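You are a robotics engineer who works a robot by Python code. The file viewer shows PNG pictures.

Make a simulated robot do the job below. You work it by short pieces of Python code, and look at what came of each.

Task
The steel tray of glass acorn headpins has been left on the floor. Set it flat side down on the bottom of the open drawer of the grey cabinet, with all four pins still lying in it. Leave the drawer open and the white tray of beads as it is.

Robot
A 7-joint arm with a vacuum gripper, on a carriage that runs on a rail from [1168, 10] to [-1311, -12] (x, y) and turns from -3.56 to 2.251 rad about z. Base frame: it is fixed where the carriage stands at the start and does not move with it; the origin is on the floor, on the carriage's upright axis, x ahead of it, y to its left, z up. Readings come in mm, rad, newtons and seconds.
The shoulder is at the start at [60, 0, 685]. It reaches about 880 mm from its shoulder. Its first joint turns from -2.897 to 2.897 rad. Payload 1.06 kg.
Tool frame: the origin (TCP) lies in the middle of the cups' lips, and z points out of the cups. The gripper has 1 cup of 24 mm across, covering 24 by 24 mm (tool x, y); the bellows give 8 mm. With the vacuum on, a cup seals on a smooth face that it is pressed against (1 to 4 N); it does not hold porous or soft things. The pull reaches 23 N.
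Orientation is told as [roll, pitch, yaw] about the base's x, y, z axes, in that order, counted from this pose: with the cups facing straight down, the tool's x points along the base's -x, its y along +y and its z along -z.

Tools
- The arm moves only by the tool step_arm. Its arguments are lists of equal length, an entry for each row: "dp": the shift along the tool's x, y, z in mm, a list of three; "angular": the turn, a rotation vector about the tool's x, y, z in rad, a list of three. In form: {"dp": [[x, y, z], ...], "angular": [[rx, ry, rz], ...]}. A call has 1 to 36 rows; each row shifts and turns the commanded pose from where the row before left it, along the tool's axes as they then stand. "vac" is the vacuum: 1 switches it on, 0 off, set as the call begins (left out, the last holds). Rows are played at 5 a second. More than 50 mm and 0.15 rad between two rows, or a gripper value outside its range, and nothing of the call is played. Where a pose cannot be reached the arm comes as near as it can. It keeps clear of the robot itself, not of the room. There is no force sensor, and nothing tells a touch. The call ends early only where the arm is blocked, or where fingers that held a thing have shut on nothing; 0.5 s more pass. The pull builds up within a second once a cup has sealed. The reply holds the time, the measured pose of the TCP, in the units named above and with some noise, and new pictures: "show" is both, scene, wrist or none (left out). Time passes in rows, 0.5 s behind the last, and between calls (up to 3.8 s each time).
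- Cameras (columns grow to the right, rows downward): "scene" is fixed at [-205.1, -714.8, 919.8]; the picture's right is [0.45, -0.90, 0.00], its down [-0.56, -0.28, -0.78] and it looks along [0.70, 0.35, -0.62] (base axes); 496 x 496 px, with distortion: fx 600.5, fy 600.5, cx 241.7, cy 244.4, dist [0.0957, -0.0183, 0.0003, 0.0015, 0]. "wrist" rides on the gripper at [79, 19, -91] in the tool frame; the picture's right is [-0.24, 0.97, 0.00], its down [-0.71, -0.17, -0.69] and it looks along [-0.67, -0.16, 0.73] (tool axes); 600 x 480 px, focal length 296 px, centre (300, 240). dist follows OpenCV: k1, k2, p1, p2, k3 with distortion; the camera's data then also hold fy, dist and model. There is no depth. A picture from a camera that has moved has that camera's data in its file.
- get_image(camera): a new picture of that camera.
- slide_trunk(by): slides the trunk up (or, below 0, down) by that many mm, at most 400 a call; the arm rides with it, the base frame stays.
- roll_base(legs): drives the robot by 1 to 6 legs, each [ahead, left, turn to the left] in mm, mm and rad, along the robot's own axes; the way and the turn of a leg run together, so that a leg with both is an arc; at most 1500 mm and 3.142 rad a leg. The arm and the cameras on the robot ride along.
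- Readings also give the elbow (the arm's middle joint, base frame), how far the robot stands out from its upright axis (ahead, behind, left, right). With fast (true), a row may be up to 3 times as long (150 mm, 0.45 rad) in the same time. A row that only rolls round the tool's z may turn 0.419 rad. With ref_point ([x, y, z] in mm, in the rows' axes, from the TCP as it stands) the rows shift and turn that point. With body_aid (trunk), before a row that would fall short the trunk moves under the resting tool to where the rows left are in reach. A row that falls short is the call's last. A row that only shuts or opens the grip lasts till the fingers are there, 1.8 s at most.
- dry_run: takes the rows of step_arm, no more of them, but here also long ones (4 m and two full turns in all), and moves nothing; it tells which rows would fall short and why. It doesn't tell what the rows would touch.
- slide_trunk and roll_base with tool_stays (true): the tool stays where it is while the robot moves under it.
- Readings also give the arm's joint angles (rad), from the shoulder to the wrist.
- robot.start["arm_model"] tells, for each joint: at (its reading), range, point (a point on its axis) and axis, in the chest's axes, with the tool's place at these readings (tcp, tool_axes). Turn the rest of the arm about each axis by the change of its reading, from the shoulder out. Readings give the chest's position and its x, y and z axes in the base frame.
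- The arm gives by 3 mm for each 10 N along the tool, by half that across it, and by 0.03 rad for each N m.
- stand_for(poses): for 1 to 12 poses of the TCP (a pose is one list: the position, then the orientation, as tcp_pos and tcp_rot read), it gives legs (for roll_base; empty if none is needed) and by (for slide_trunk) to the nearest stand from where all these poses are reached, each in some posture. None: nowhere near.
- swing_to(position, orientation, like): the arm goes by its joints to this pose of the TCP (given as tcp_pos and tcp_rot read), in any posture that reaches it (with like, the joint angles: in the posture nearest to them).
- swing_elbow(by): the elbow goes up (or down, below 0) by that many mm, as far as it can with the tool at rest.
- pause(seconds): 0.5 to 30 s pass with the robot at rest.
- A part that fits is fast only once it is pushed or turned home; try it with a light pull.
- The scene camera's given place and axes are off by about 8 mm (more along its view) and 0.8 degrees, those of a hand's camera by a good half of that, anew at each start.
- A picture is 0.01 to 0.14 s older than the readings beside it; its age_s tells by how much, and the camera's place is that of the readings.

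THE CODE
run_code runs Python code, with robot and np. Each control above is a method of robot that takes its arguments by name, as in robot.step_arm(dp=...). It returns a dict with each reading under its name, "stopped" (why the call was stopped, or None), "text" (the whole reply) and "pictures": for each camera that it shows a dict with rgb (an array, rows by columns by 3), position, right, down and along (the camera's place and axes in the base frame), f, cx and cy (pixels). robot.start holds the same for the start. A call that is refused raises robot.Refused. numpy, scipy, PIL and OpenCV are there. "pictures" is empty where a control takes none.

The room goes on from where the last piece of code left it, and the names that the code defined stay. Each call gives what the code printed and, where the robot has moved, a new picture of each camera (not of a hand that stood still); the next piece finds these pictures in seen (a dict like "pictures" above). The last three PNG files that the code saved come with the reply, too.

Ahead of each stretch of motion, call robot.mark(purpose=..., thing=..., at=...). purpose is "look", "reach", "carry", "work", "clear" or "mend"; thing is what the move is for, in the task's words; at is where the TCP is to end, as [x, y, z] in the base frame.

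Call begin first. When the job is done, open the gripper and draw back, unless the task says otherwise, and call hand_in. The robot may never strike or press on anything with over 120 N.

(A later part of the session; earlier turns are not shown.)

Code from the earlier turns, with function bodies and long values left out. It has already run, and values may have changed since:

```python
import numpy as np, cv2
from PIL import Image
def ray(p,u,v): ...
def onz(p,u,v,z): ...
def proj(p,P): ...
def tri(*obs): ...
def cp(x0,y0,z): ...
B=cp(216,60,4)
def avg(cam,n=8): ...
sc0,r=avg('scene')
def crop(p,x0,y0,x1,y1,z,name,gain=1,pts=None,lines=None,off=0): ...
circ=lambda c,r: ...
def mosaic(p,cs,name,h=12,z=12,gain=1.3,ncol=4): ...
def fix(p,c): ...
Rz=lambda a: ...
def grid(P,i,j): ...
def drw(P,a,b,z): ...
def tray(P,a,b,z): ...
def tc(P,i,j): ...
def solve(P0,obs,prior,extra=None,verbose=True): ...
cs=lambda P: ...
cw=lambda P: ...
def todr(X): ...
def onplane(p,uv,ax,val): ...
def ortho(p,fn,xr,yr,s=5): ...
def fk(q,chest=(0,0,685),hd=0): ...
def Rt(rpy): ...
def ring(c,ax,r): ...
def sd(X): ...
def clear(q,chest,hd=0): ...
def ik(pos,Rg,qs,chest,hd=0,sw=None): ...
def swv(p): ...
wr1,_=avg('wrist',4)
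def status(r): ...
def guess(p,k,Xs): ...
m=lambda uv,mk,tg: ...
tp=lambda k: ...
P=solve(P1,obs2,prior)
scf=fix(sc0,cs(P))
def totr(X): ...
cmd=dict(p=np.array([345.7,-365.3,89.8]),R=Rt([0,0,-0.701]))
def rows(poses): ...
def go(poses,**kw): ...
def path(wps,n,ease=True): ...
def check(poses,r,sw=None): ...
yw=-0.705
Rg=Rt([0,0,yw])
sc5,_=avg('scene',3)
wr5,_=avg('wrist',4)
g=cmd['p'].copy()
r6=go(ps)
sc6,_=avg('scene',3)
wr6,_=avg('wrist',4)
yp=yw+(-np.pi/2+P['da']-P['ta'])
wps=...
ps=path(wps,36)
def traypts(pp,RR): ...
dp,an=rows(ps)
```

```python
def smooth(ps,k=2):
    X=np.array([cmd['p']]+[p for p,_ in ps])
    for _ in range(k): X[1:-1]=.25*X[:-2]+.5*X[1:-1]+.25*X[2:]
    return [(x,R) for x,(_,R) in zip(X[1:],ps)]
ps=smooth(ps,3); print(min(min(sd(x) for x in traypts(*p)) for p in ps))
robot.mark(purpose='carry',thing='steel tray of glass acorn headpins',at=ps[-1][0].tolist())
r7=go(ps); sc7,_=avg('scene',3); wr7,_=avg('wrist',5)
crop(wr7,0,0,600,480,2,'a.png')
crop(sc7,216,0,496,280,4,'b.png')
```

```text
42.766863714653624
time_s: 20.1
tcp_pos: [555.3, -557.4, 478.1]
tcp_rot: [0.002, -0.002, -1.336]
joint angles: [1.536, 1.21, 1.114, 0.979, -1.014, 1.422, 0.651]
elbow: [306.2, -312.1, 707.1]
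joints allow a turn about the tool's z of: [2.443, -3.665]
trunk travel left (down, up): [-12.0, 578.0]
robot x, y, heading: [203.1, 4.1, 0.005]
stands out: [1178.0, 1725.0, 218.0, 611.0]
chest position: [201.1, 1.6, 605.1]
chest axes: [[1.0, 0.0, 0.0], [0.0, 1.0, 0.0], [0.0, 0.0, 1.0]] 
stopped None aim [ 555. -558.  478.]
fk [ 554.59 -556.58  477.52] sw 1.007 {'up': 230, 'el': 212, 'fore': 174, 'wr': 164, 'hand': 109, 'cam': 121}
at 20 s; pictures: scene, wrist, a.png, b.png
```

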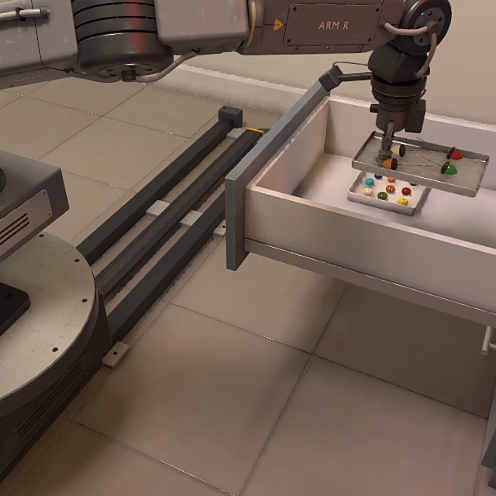

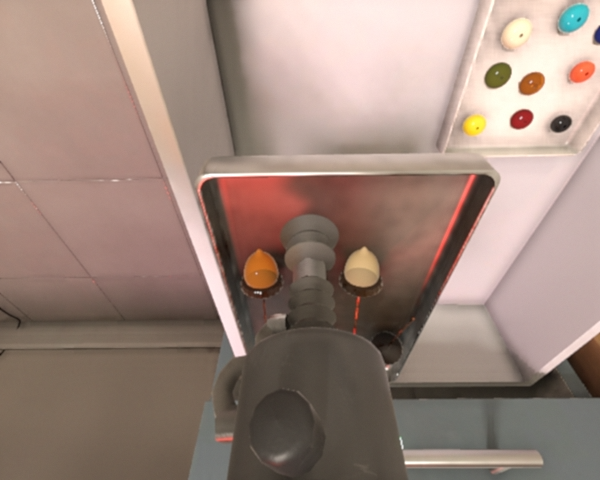

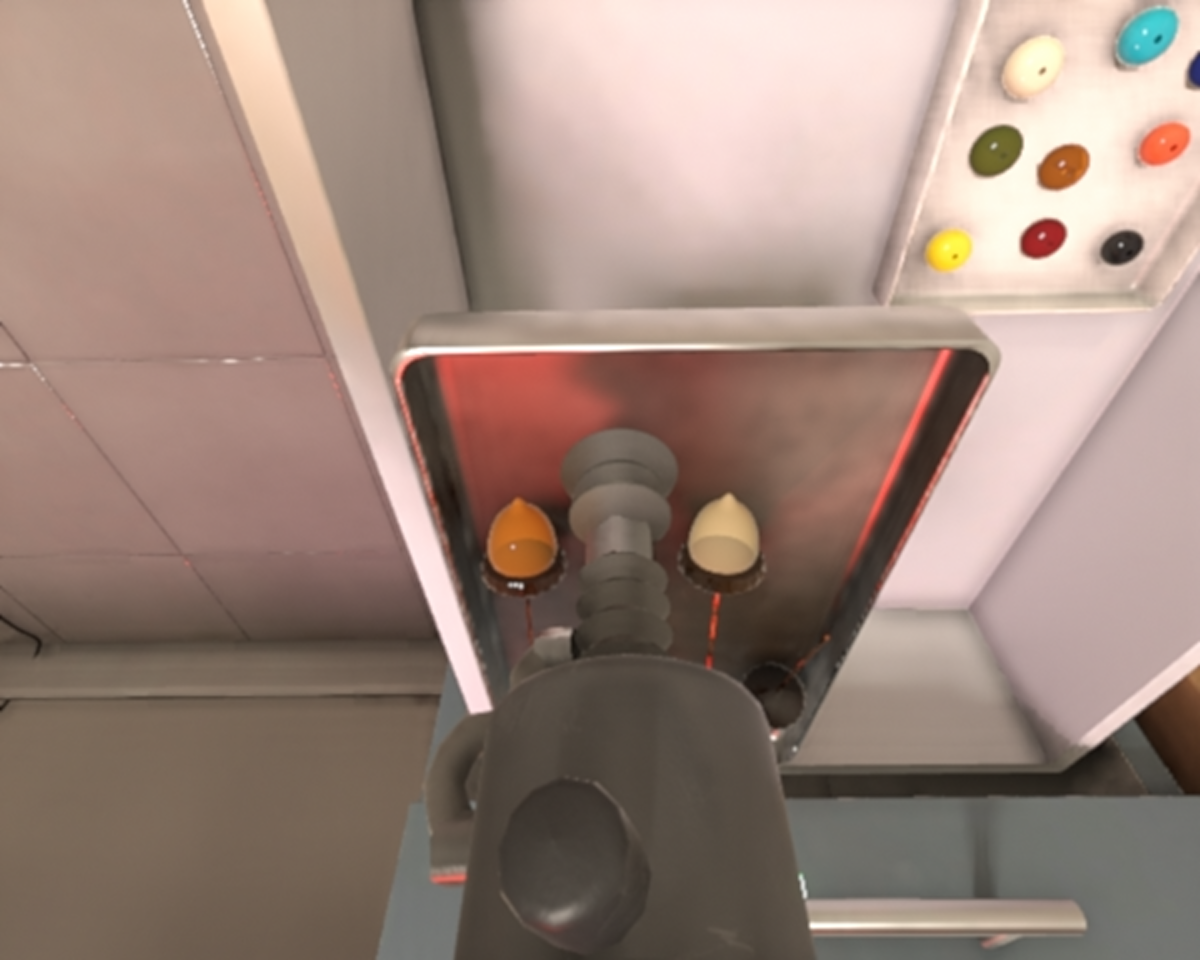

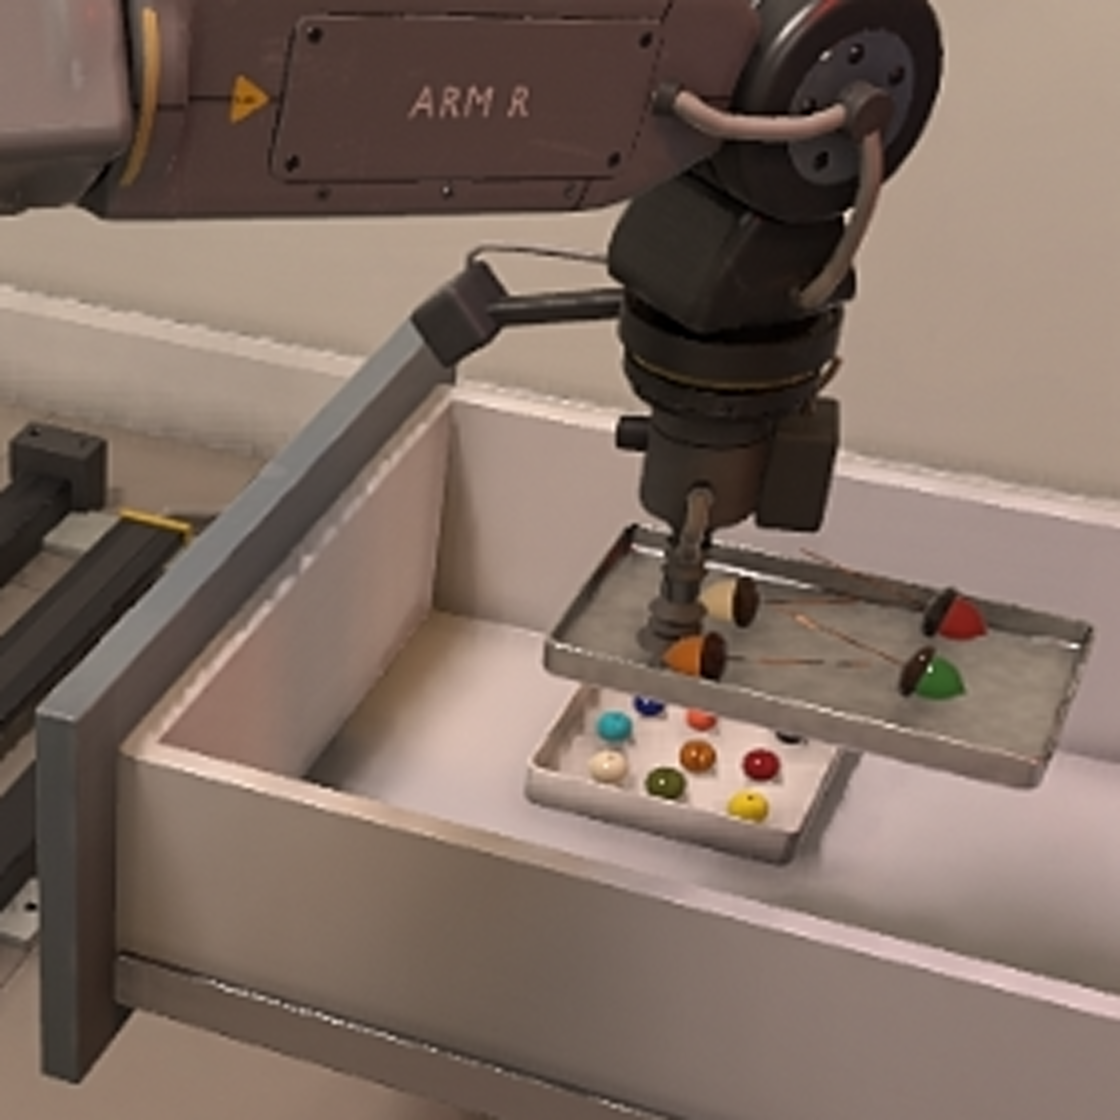

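```python
E=cp(0,0,2); w7=fix(wr7,cw(P)); w1=fix(wr1,cw(P))
for n,a,b in [('cream',(608,526),(1033,67)),('teal',(614,487),(1147,36)),('olive',(665,543),(996,150)),('amber',(697,516),(1063,166)),('yellow',(748,567),(949,249)),('red',(761,524),(1043,238)),('black',(791,489),(1122,247))]:
    print(n,tri((scf,*B(*a)),(w7,*E(*b))))
print('back far bottom corner',tri((w7,*E(970,610)),(w1,*E(357,719))))
def onx(p,uv,x):
    o,r=ray(p,*uv); return o+r*(x-o[0])/r[0]
for z in (300,305,310,315):
    print(z,'near',onz(w7,*E(414,0),z),onz(w7,*E(470,308),z),'far',onz(w7,*E(970,610),z),onz(w7,*E(1160,330),z),'scene far',onz(scf,323.9,152.1,z),onz(scf,*B(1118,522),z),'bead tray',onz(w7,*E(874,290),z),onz(scf,*B(792,624),z))
print('wall top',[onz(w7,*E(*q),419) for q in [(265,0),(368,330),(200,0),(325,350)]])
print('seen to',onz(w7,*E(650,308),306))
```

```text
cream (array([ 703.86, -509.72,  320.04]), [0.9, 0.9])
teal (array([ 740.05, -501.73,  317.69]), [1.1, 1.1])
olive (array([ 702.68, -536.05,  319.53]), [0.9, 0.9])
amber (array([ 731.72, -542.38,  318.59]), [0.9, 0.9])
yellow (array([ 698.88, -573.64,  320.45]), [0.7, 0.7])
red (array([ 736.87, -569.83,  319.41]), [1.0, 1.0])
black (array([ 772.57, -574.38,  318.81]), [1.1, 1.1])
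back far bottom corner (array([ 828.59, -855.76,  306.82]), [2.3, 2.3])
300 near [ 486.73 -489.96  300.  ] [ 486.93 -607.83  300.  ] far [ 837.96 -869.94  300.  ] [ 834.17 -625.83  300.  ] scene far [ 832.04 -379.85  300.  ] [ 838.09 -708.87  300.  ] bead tray [ 682.9 -601.9  300. ] [ 693.96 -597.09  300.  ]
305 near [ 487.95 -489.64  305.  ] [ 488.15 -605.32  305.  ] far [ 832.7  -862.59  305.  ] [ 828.98 -623.    305.  ] scene far [ 823.69 -382.48  305.  ] [ 829.69 -708.87  305.  ] bead tray [ 680.5  -599.51  305.  ] [ 686.72 -597.99  305.  ]
310 near [ 489.18 -489.31  310.  ] [ 489.37 -602.82  310.  ] far [ 827.43 -855.24  310.  ] [ 823.78 -620.16  310.  ] scene far [ 815.35 -385.12  310.  ] [ 821.3  -708.87  310.  ] bead tray [ 678.1  -597.11  310.  ] [ 679.48 -598.88  310.  ]
315 near [ 490.4  -488.98  315.  ] [ 490.59 -600.31  315.  ] far [ 822.16 -847.89  315.  ] [ 818.59 -617.32  315.  ] scene far [ 807.   -387.75  315.  ] [ 812.9  -708.87  315.  ] bead tray [ 675.7  -594.72  315.  ] [ 672.24 -599.78  315.  ]
wall top [array([ 486.22, -481.67,  419.  ]), array([ 486.02, -554.37,  419.  ]), array([ 473.28, -481.45,  419.  ]), array([ 471.71, -560.55,  419.  ])]
seen to [ 574.94 -606.32  306.  ]
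at 20 s; pictures: none, as the robot has not moved
```

```python
ps=smooth(path([[*cmd['p'],0,0,yp],[569,-534,432,0,0,yp],[571,-524,323,0,0,yp]],13),1)
check(ps[2::2],r7); print([round(min(sd(x) for x in traypts(*p))) for p in ps])
robot.mark(purpose='carry',thing='steel tray of glass acorn headpins',at=ps[-1][0].tolist())
r8=go(ps); sc8,_=avg('scene',3); wr8,_=avg('wrist',5)
crop(wr8,0,0,600,480,2,'a.png')
```

```text
[ 563.26 -544.51  457.14] [ 1.54  1.22  1.1   1.04 -1.03  1.38  0.7 ] 0.0 1.0 {'hand': 95, 'cam': 98}
[ 568.71 -534.18  430.28] [ 1.54  1.24  1.09  1.1  -1.04  1.32  0.74] 0.0 1.0 {'hand': 75, 'cam': 71}
[ 570.11 -528.83  397.45] [ 1.54  1.28  1.06  1.12 -1.07  1.27  0.76] 0.0 0.99 {'hand': 53, 'cam': 46}
[ 570.73 -525.56  364.32] [ 1.53  1.33  1.04  1.13 -1.1   1.22  0.78] 0.0 0.99 {'hand': 38, 'cam': 32}
[ 570.96 -524.23  337.44] [ 1.52  1.37  1.01  1.12 -1.12  1.18  0.78] 0.0 0.99 {'fore': 96, 'wr': 87, 'hand': 34, 'cam': 22}
[ 571. -524.  323.] [ 1.51  1.39  1.    1.11 -1.13  1.16  0.78] 0.0 0.99 {'fore': 84, 'wr': 75, 'hand': 34, 'cam': 19}
[55, 50, 44, 38, 34, 34, 34, 35, 35, 35, 26, 18, 12]
time_s: 23.3
tcp_pos: [571.2, -522.7, 323.3]
tcp_rot: [0.004, -0.002, -1.336]
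joint angles: [1.522, 1.391, 1.005, 1.124, -1.134, 1.159, 0.792]
elbow: [311.4, -327.6, 643.3]
joints allow a turn about the tool's z of: [2.967, -3.84]
trunk travel left (down, up): [-12.0, 578.0]
robot x, y, heading: [203.1, 4.1, 0.005]
stands out: [1178.0, 1725.0, 218.0, 577.0]
chest position: [201.1, 1.6, 604.8]
chest axes: [[1.0, 0.0, 0.0], [0.0, 1.0, 0.0001], [0.0, -0.0001, 1.0]] 
stopped None aim [ 571. -524.  323.]
fk [ 569.58 -523.07  322.41] sw 0.995 {'up': 175, 'el': 120, 'fore': 82, 'wr': 74, 'hand': 33, 'cam': 18}
at 23 s; pictures: scene, wrist, a.png
```

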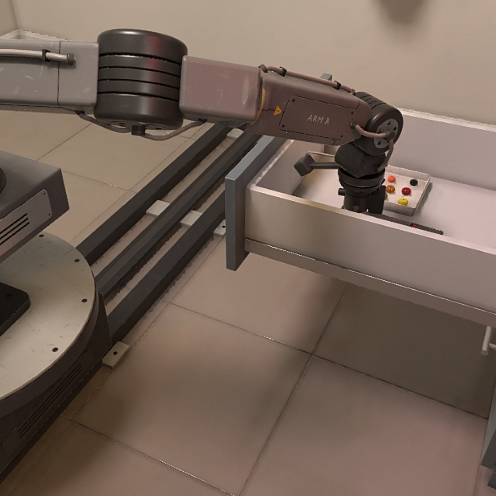

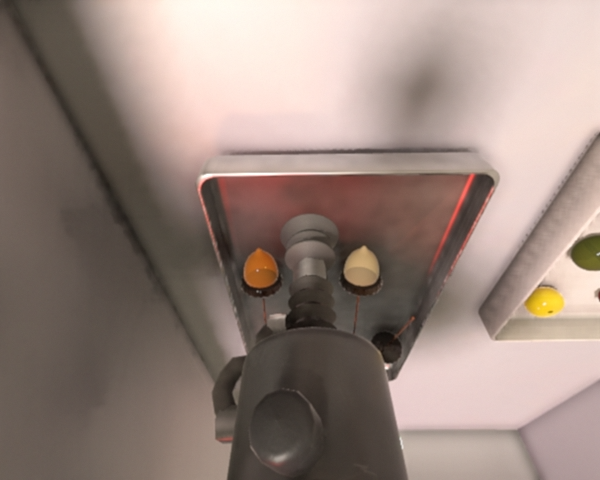

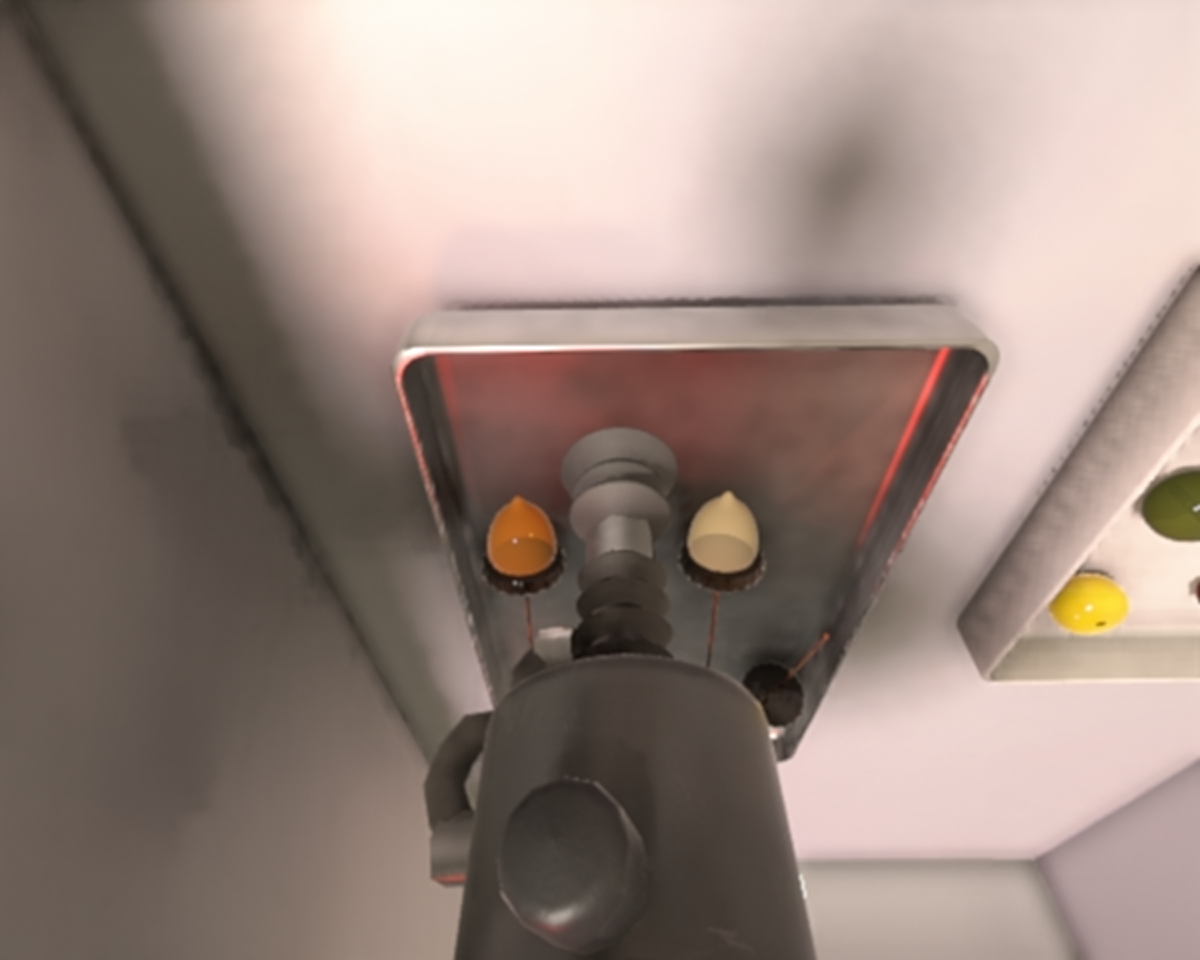

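```python
w8=fix(wr8,cw(P))
print(tri((w7,*E(874,290)),(w8,*E(957,622))),tri((w7,*E(970,610)),(w8,*E(1036,859))),tri((w7,*E(949,249)),(w8,*E(1089,603))))
for z in (303,306,309,312):
    a7=onz(w7,*E(414,0),z)[0],onz(w7,*E(470,308),z)[0],onz(w7,*E(874,290),z)[0]
    a8=onz(w8,*E(100,165),z)[0],onz(w8,*E(352,625),z)[0],onz(w8,*E(957,622),z)[0]
    print(z,np.array(a7),np.array(a8),a7[2]-a7[1],a8[2]-a8[1])
```

```text
(array([ 677.03, -596.31,  311.82]), [0.2, 0.2]) (array([ 826.7 , -854.62,  310.45]), [0.2, 0.2]) (array([ 699.34, -573.97,  320.92]), [0.2, 0.2])
303 [487.46 487.66 681.46] [482.37 483.07 686.  ] 193.79771844812376 202.93414033611748
306 [488.2  488.4  680.02] [484.7  485.37 682.88] 191.62457453279808 197.5048874981308
309 [488.93 489.13 678.58] [487.02 487.68 679.76] 189.45143061747234 192.0756346601441
312 [489.67 489.86 677.14] [489.35 489.99 676.64] 187.27828670214654 186.6463818221573
at 23 s; pictures: none, as the robot has not moved
```

```python
Rp=Rt([0,0,yp])
ps=[(np.array([571,-524,z]),Rp) for z in (320,317,314.5,312.5,311)]
robot.mark(purpose='carry',thing='steel tray of glass acorn headpins',at=[571,-524,313])
r9=go(ps); wr9,_=avg('wrist',5)
crop(wr9,0,0,600,480,2,'a.png')
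crop(wr9,160,110,500,400,4,'b.png')
```

```text
time_s: 24.3
tcp_pos: [570.4, -524.7, 315.5]
tcp_rot: [0.004, -0.004, -1.336]
joint angles: [1.517, 1.401, 0.995, 1.117, -1.136, 1.145, 0.792]
elbow: [311.0, -327.1, 638.7]
joints allow a turn about the tool's z of: [2.967, -3.84]
trunk travel left (down, up): [-12.0, 578.0]
robot x, y, heading: [203.1, 4.1, 0.005]
stands out: [1178.0, 1724.0, 218.0, 577.0]
chest position: [200.9, 1.8, 605.0]
chest axes: [[1.0, 0.0, 0.0003], [0.0, 1.0, -0.0005], [-0.0003, 0.0005, 1.0]] 
stopped None aim [ 571. -524.  311.]
fk [ 569.57 -523.62  315.5 ] sw 0.99 {'up': 172, 'el': 115, 'fore': 76, 'wr': 68, 'hand': 32, 'cam': 18}
at 24 s; pictures: scene, wrist, a.png, b.png
```

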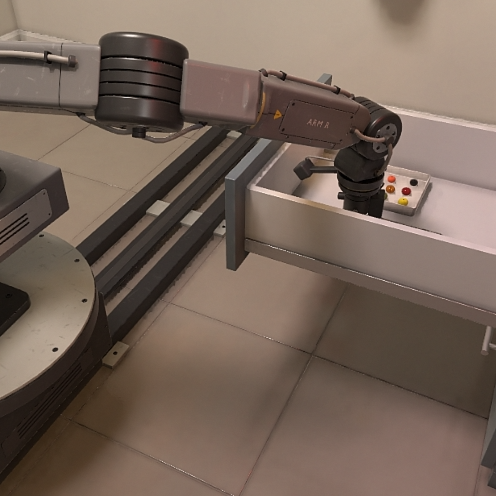

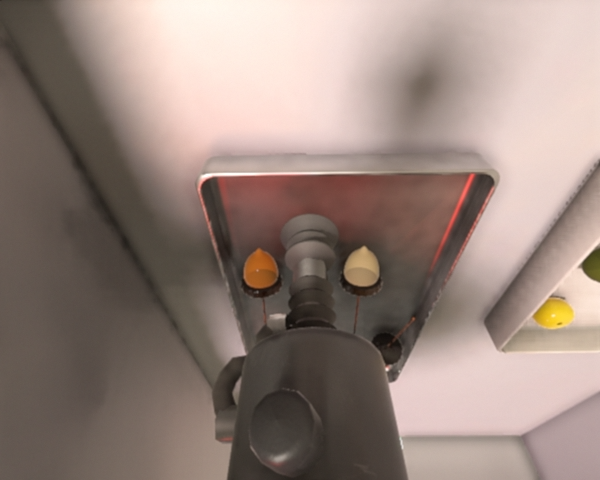

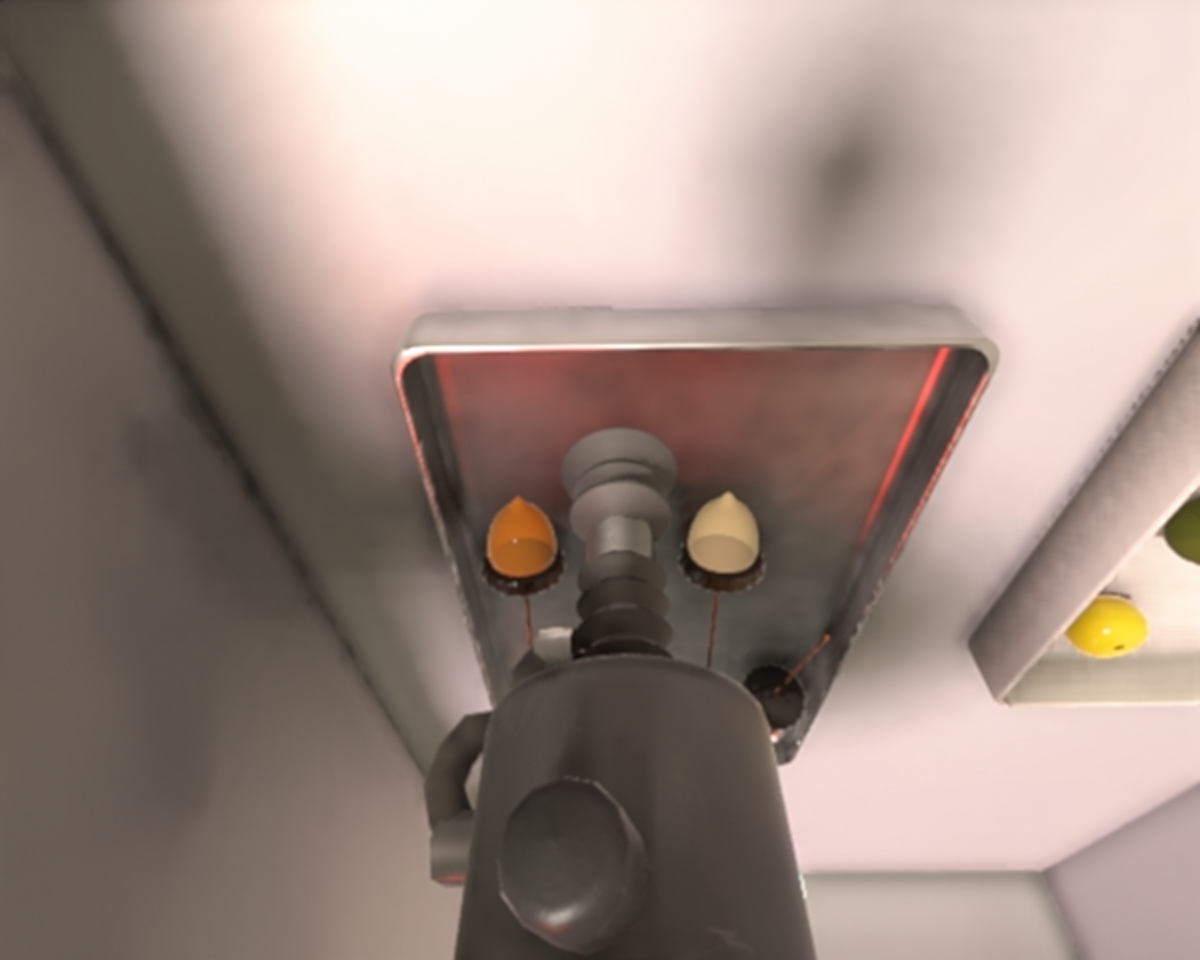

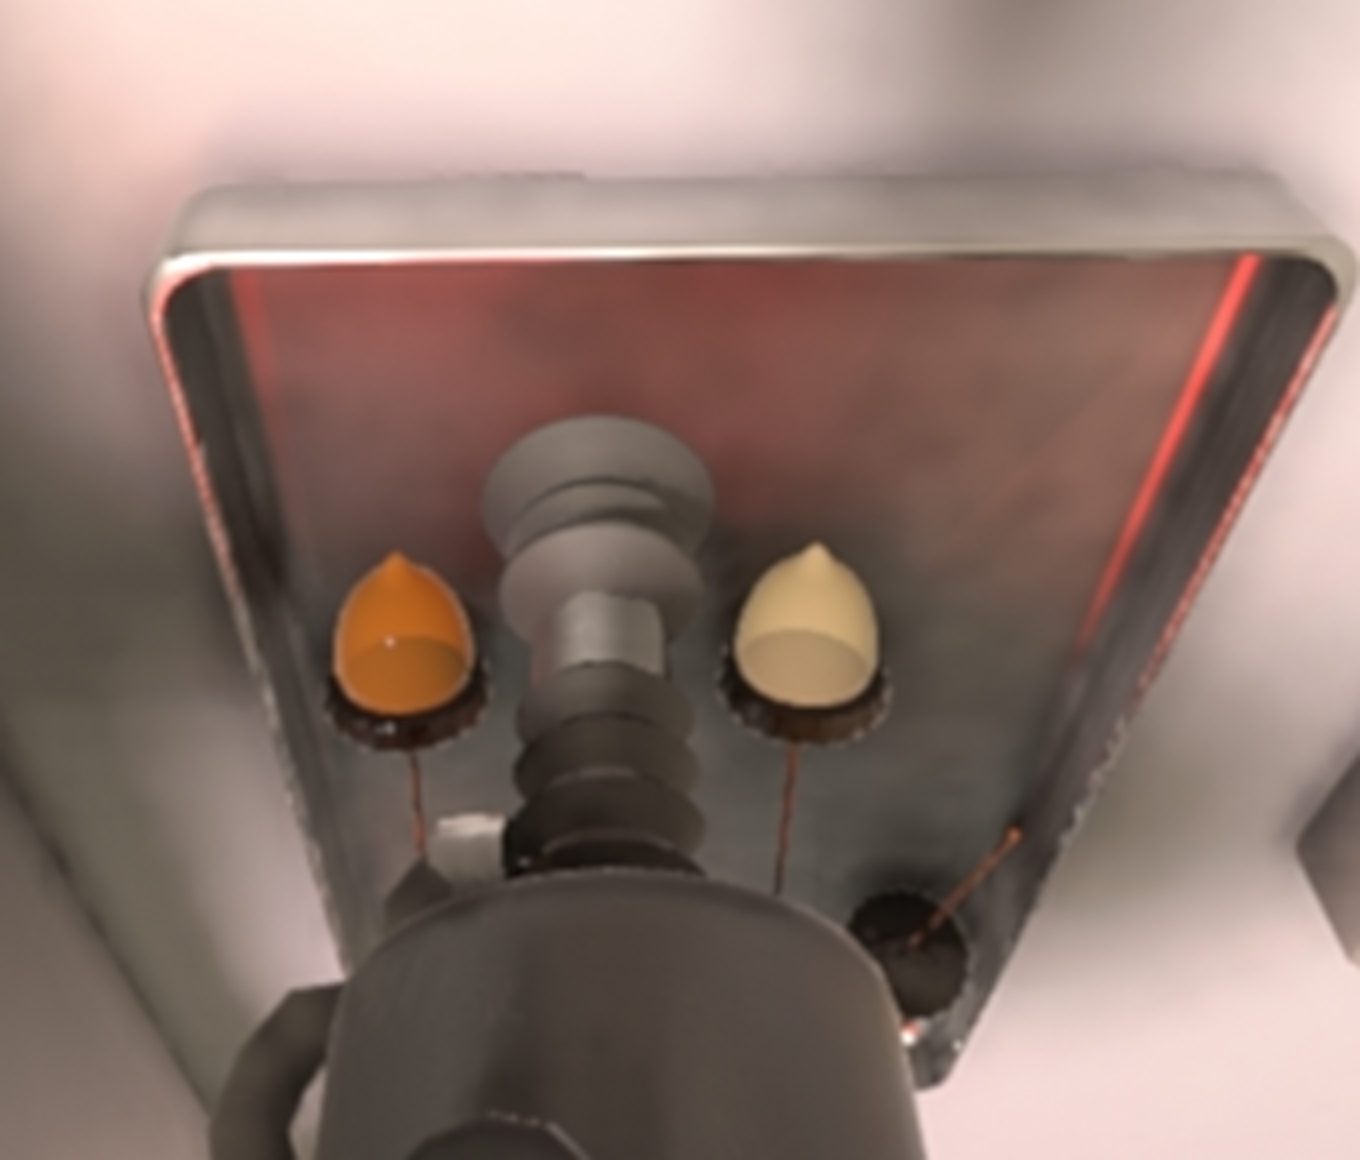

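```python
ps=[(np.array([571+dx,-524+dy,z],float),Rp) for dx,dy,z in [(0,0,312),(0,0,313),(0,0,314),(0,0,315),(0,0,316.5),(0,0,320),(0,.5,328),(0,1,343),(0,0,366),(-2,-4,398),(-6,-10,434),(-11,-17,470),(-16,-23,502),(-19,-27,524),(-21,-29,535)]]
robot.mark(purpose='clear',thing='steel tray of glass acorn headpins',at=ps[-1][0].tolist())
r10=go(ps,vac=0); wr10,_=avg('wrist',5); sc10,_=avg('scene',5)
crop(wr10,170,0,600,260,3,'a.png')
Image.fromarray(cv2.resize(np.hstack([sc0['rgb'][60:300,216:496],sc10['rgb'][60:300,216:496]]).astype(np.uint8),None,fx=2.5,fy=2.5,interpolation=cv2.INTER_CUBIC)).save('b.png')
```

```text
time_s: 27.9
tcp_pos: [549.3, -553.8, 534.2]
tcp_rot: [-0.002, 0.004, -1.334]
joint angles: [1.538, 1.129, 1.134, 0.946, -0.962, 1.515, 0.625]
elbow: [305.7, -304.1, 733.1]
joints allow a turn about the tool's z of: [2.443, -3.665]
trunk travel left (down, up): [-12.0, 578.0]
robot x, y, heading: [203.1, 4.1, 0.005]
stands out: [1178.0, 1725.0, 218.0, 609.0]
chest position: [201.5, 1.1, 604.8]
chest axes: [[1.0, 0.0, 0.0], [0.0, 1.0, 0.0], [0.0, 0.0, 1.0]] 
stopped None aim [ 550. -553.  535.]
fk [ 548.6  -553.38  534.51] sw 0.99 {'up': 252, 'el': 247, 'fore': 202, 'wr': 192, 'hand': 161, 'cam': 168}
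at 28 s; pictures: scene, wrist, a.png, b.png
```

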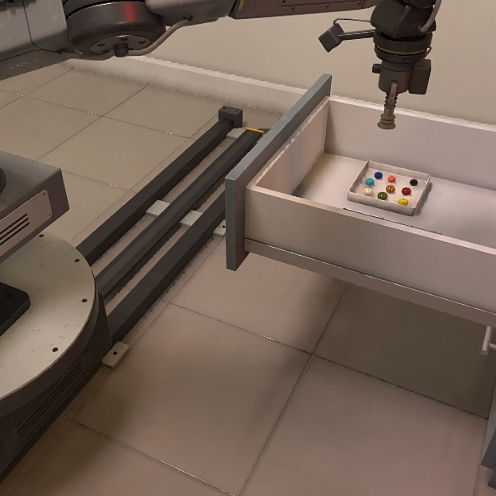

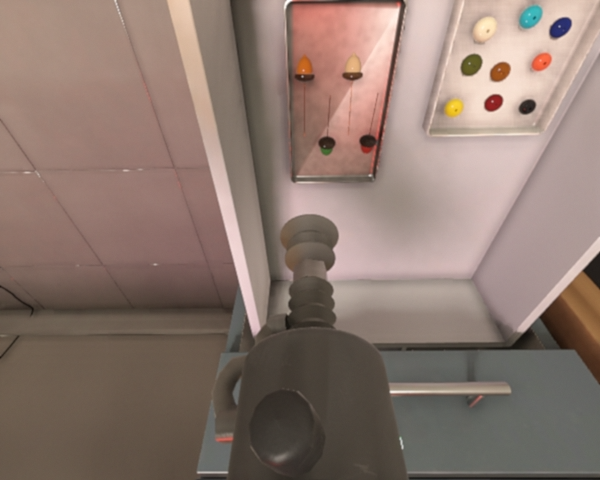

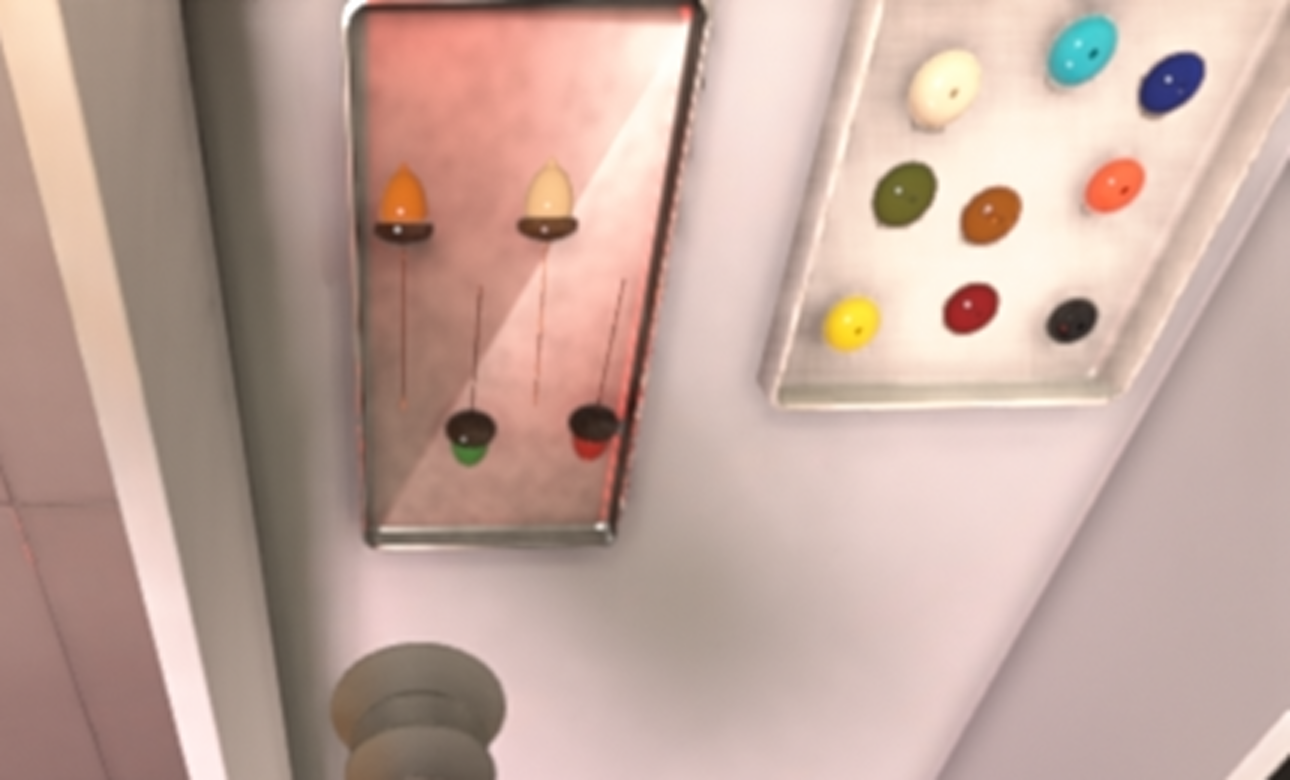

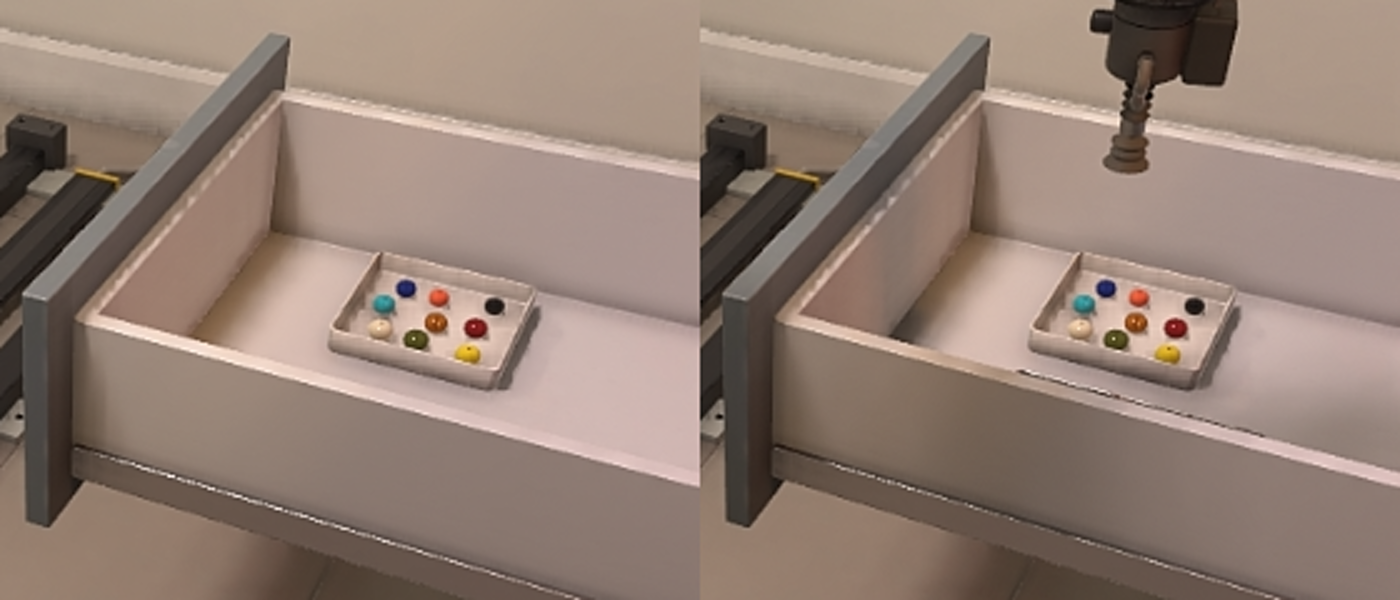

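Request:
hand_in()

```text
Handed in.
```

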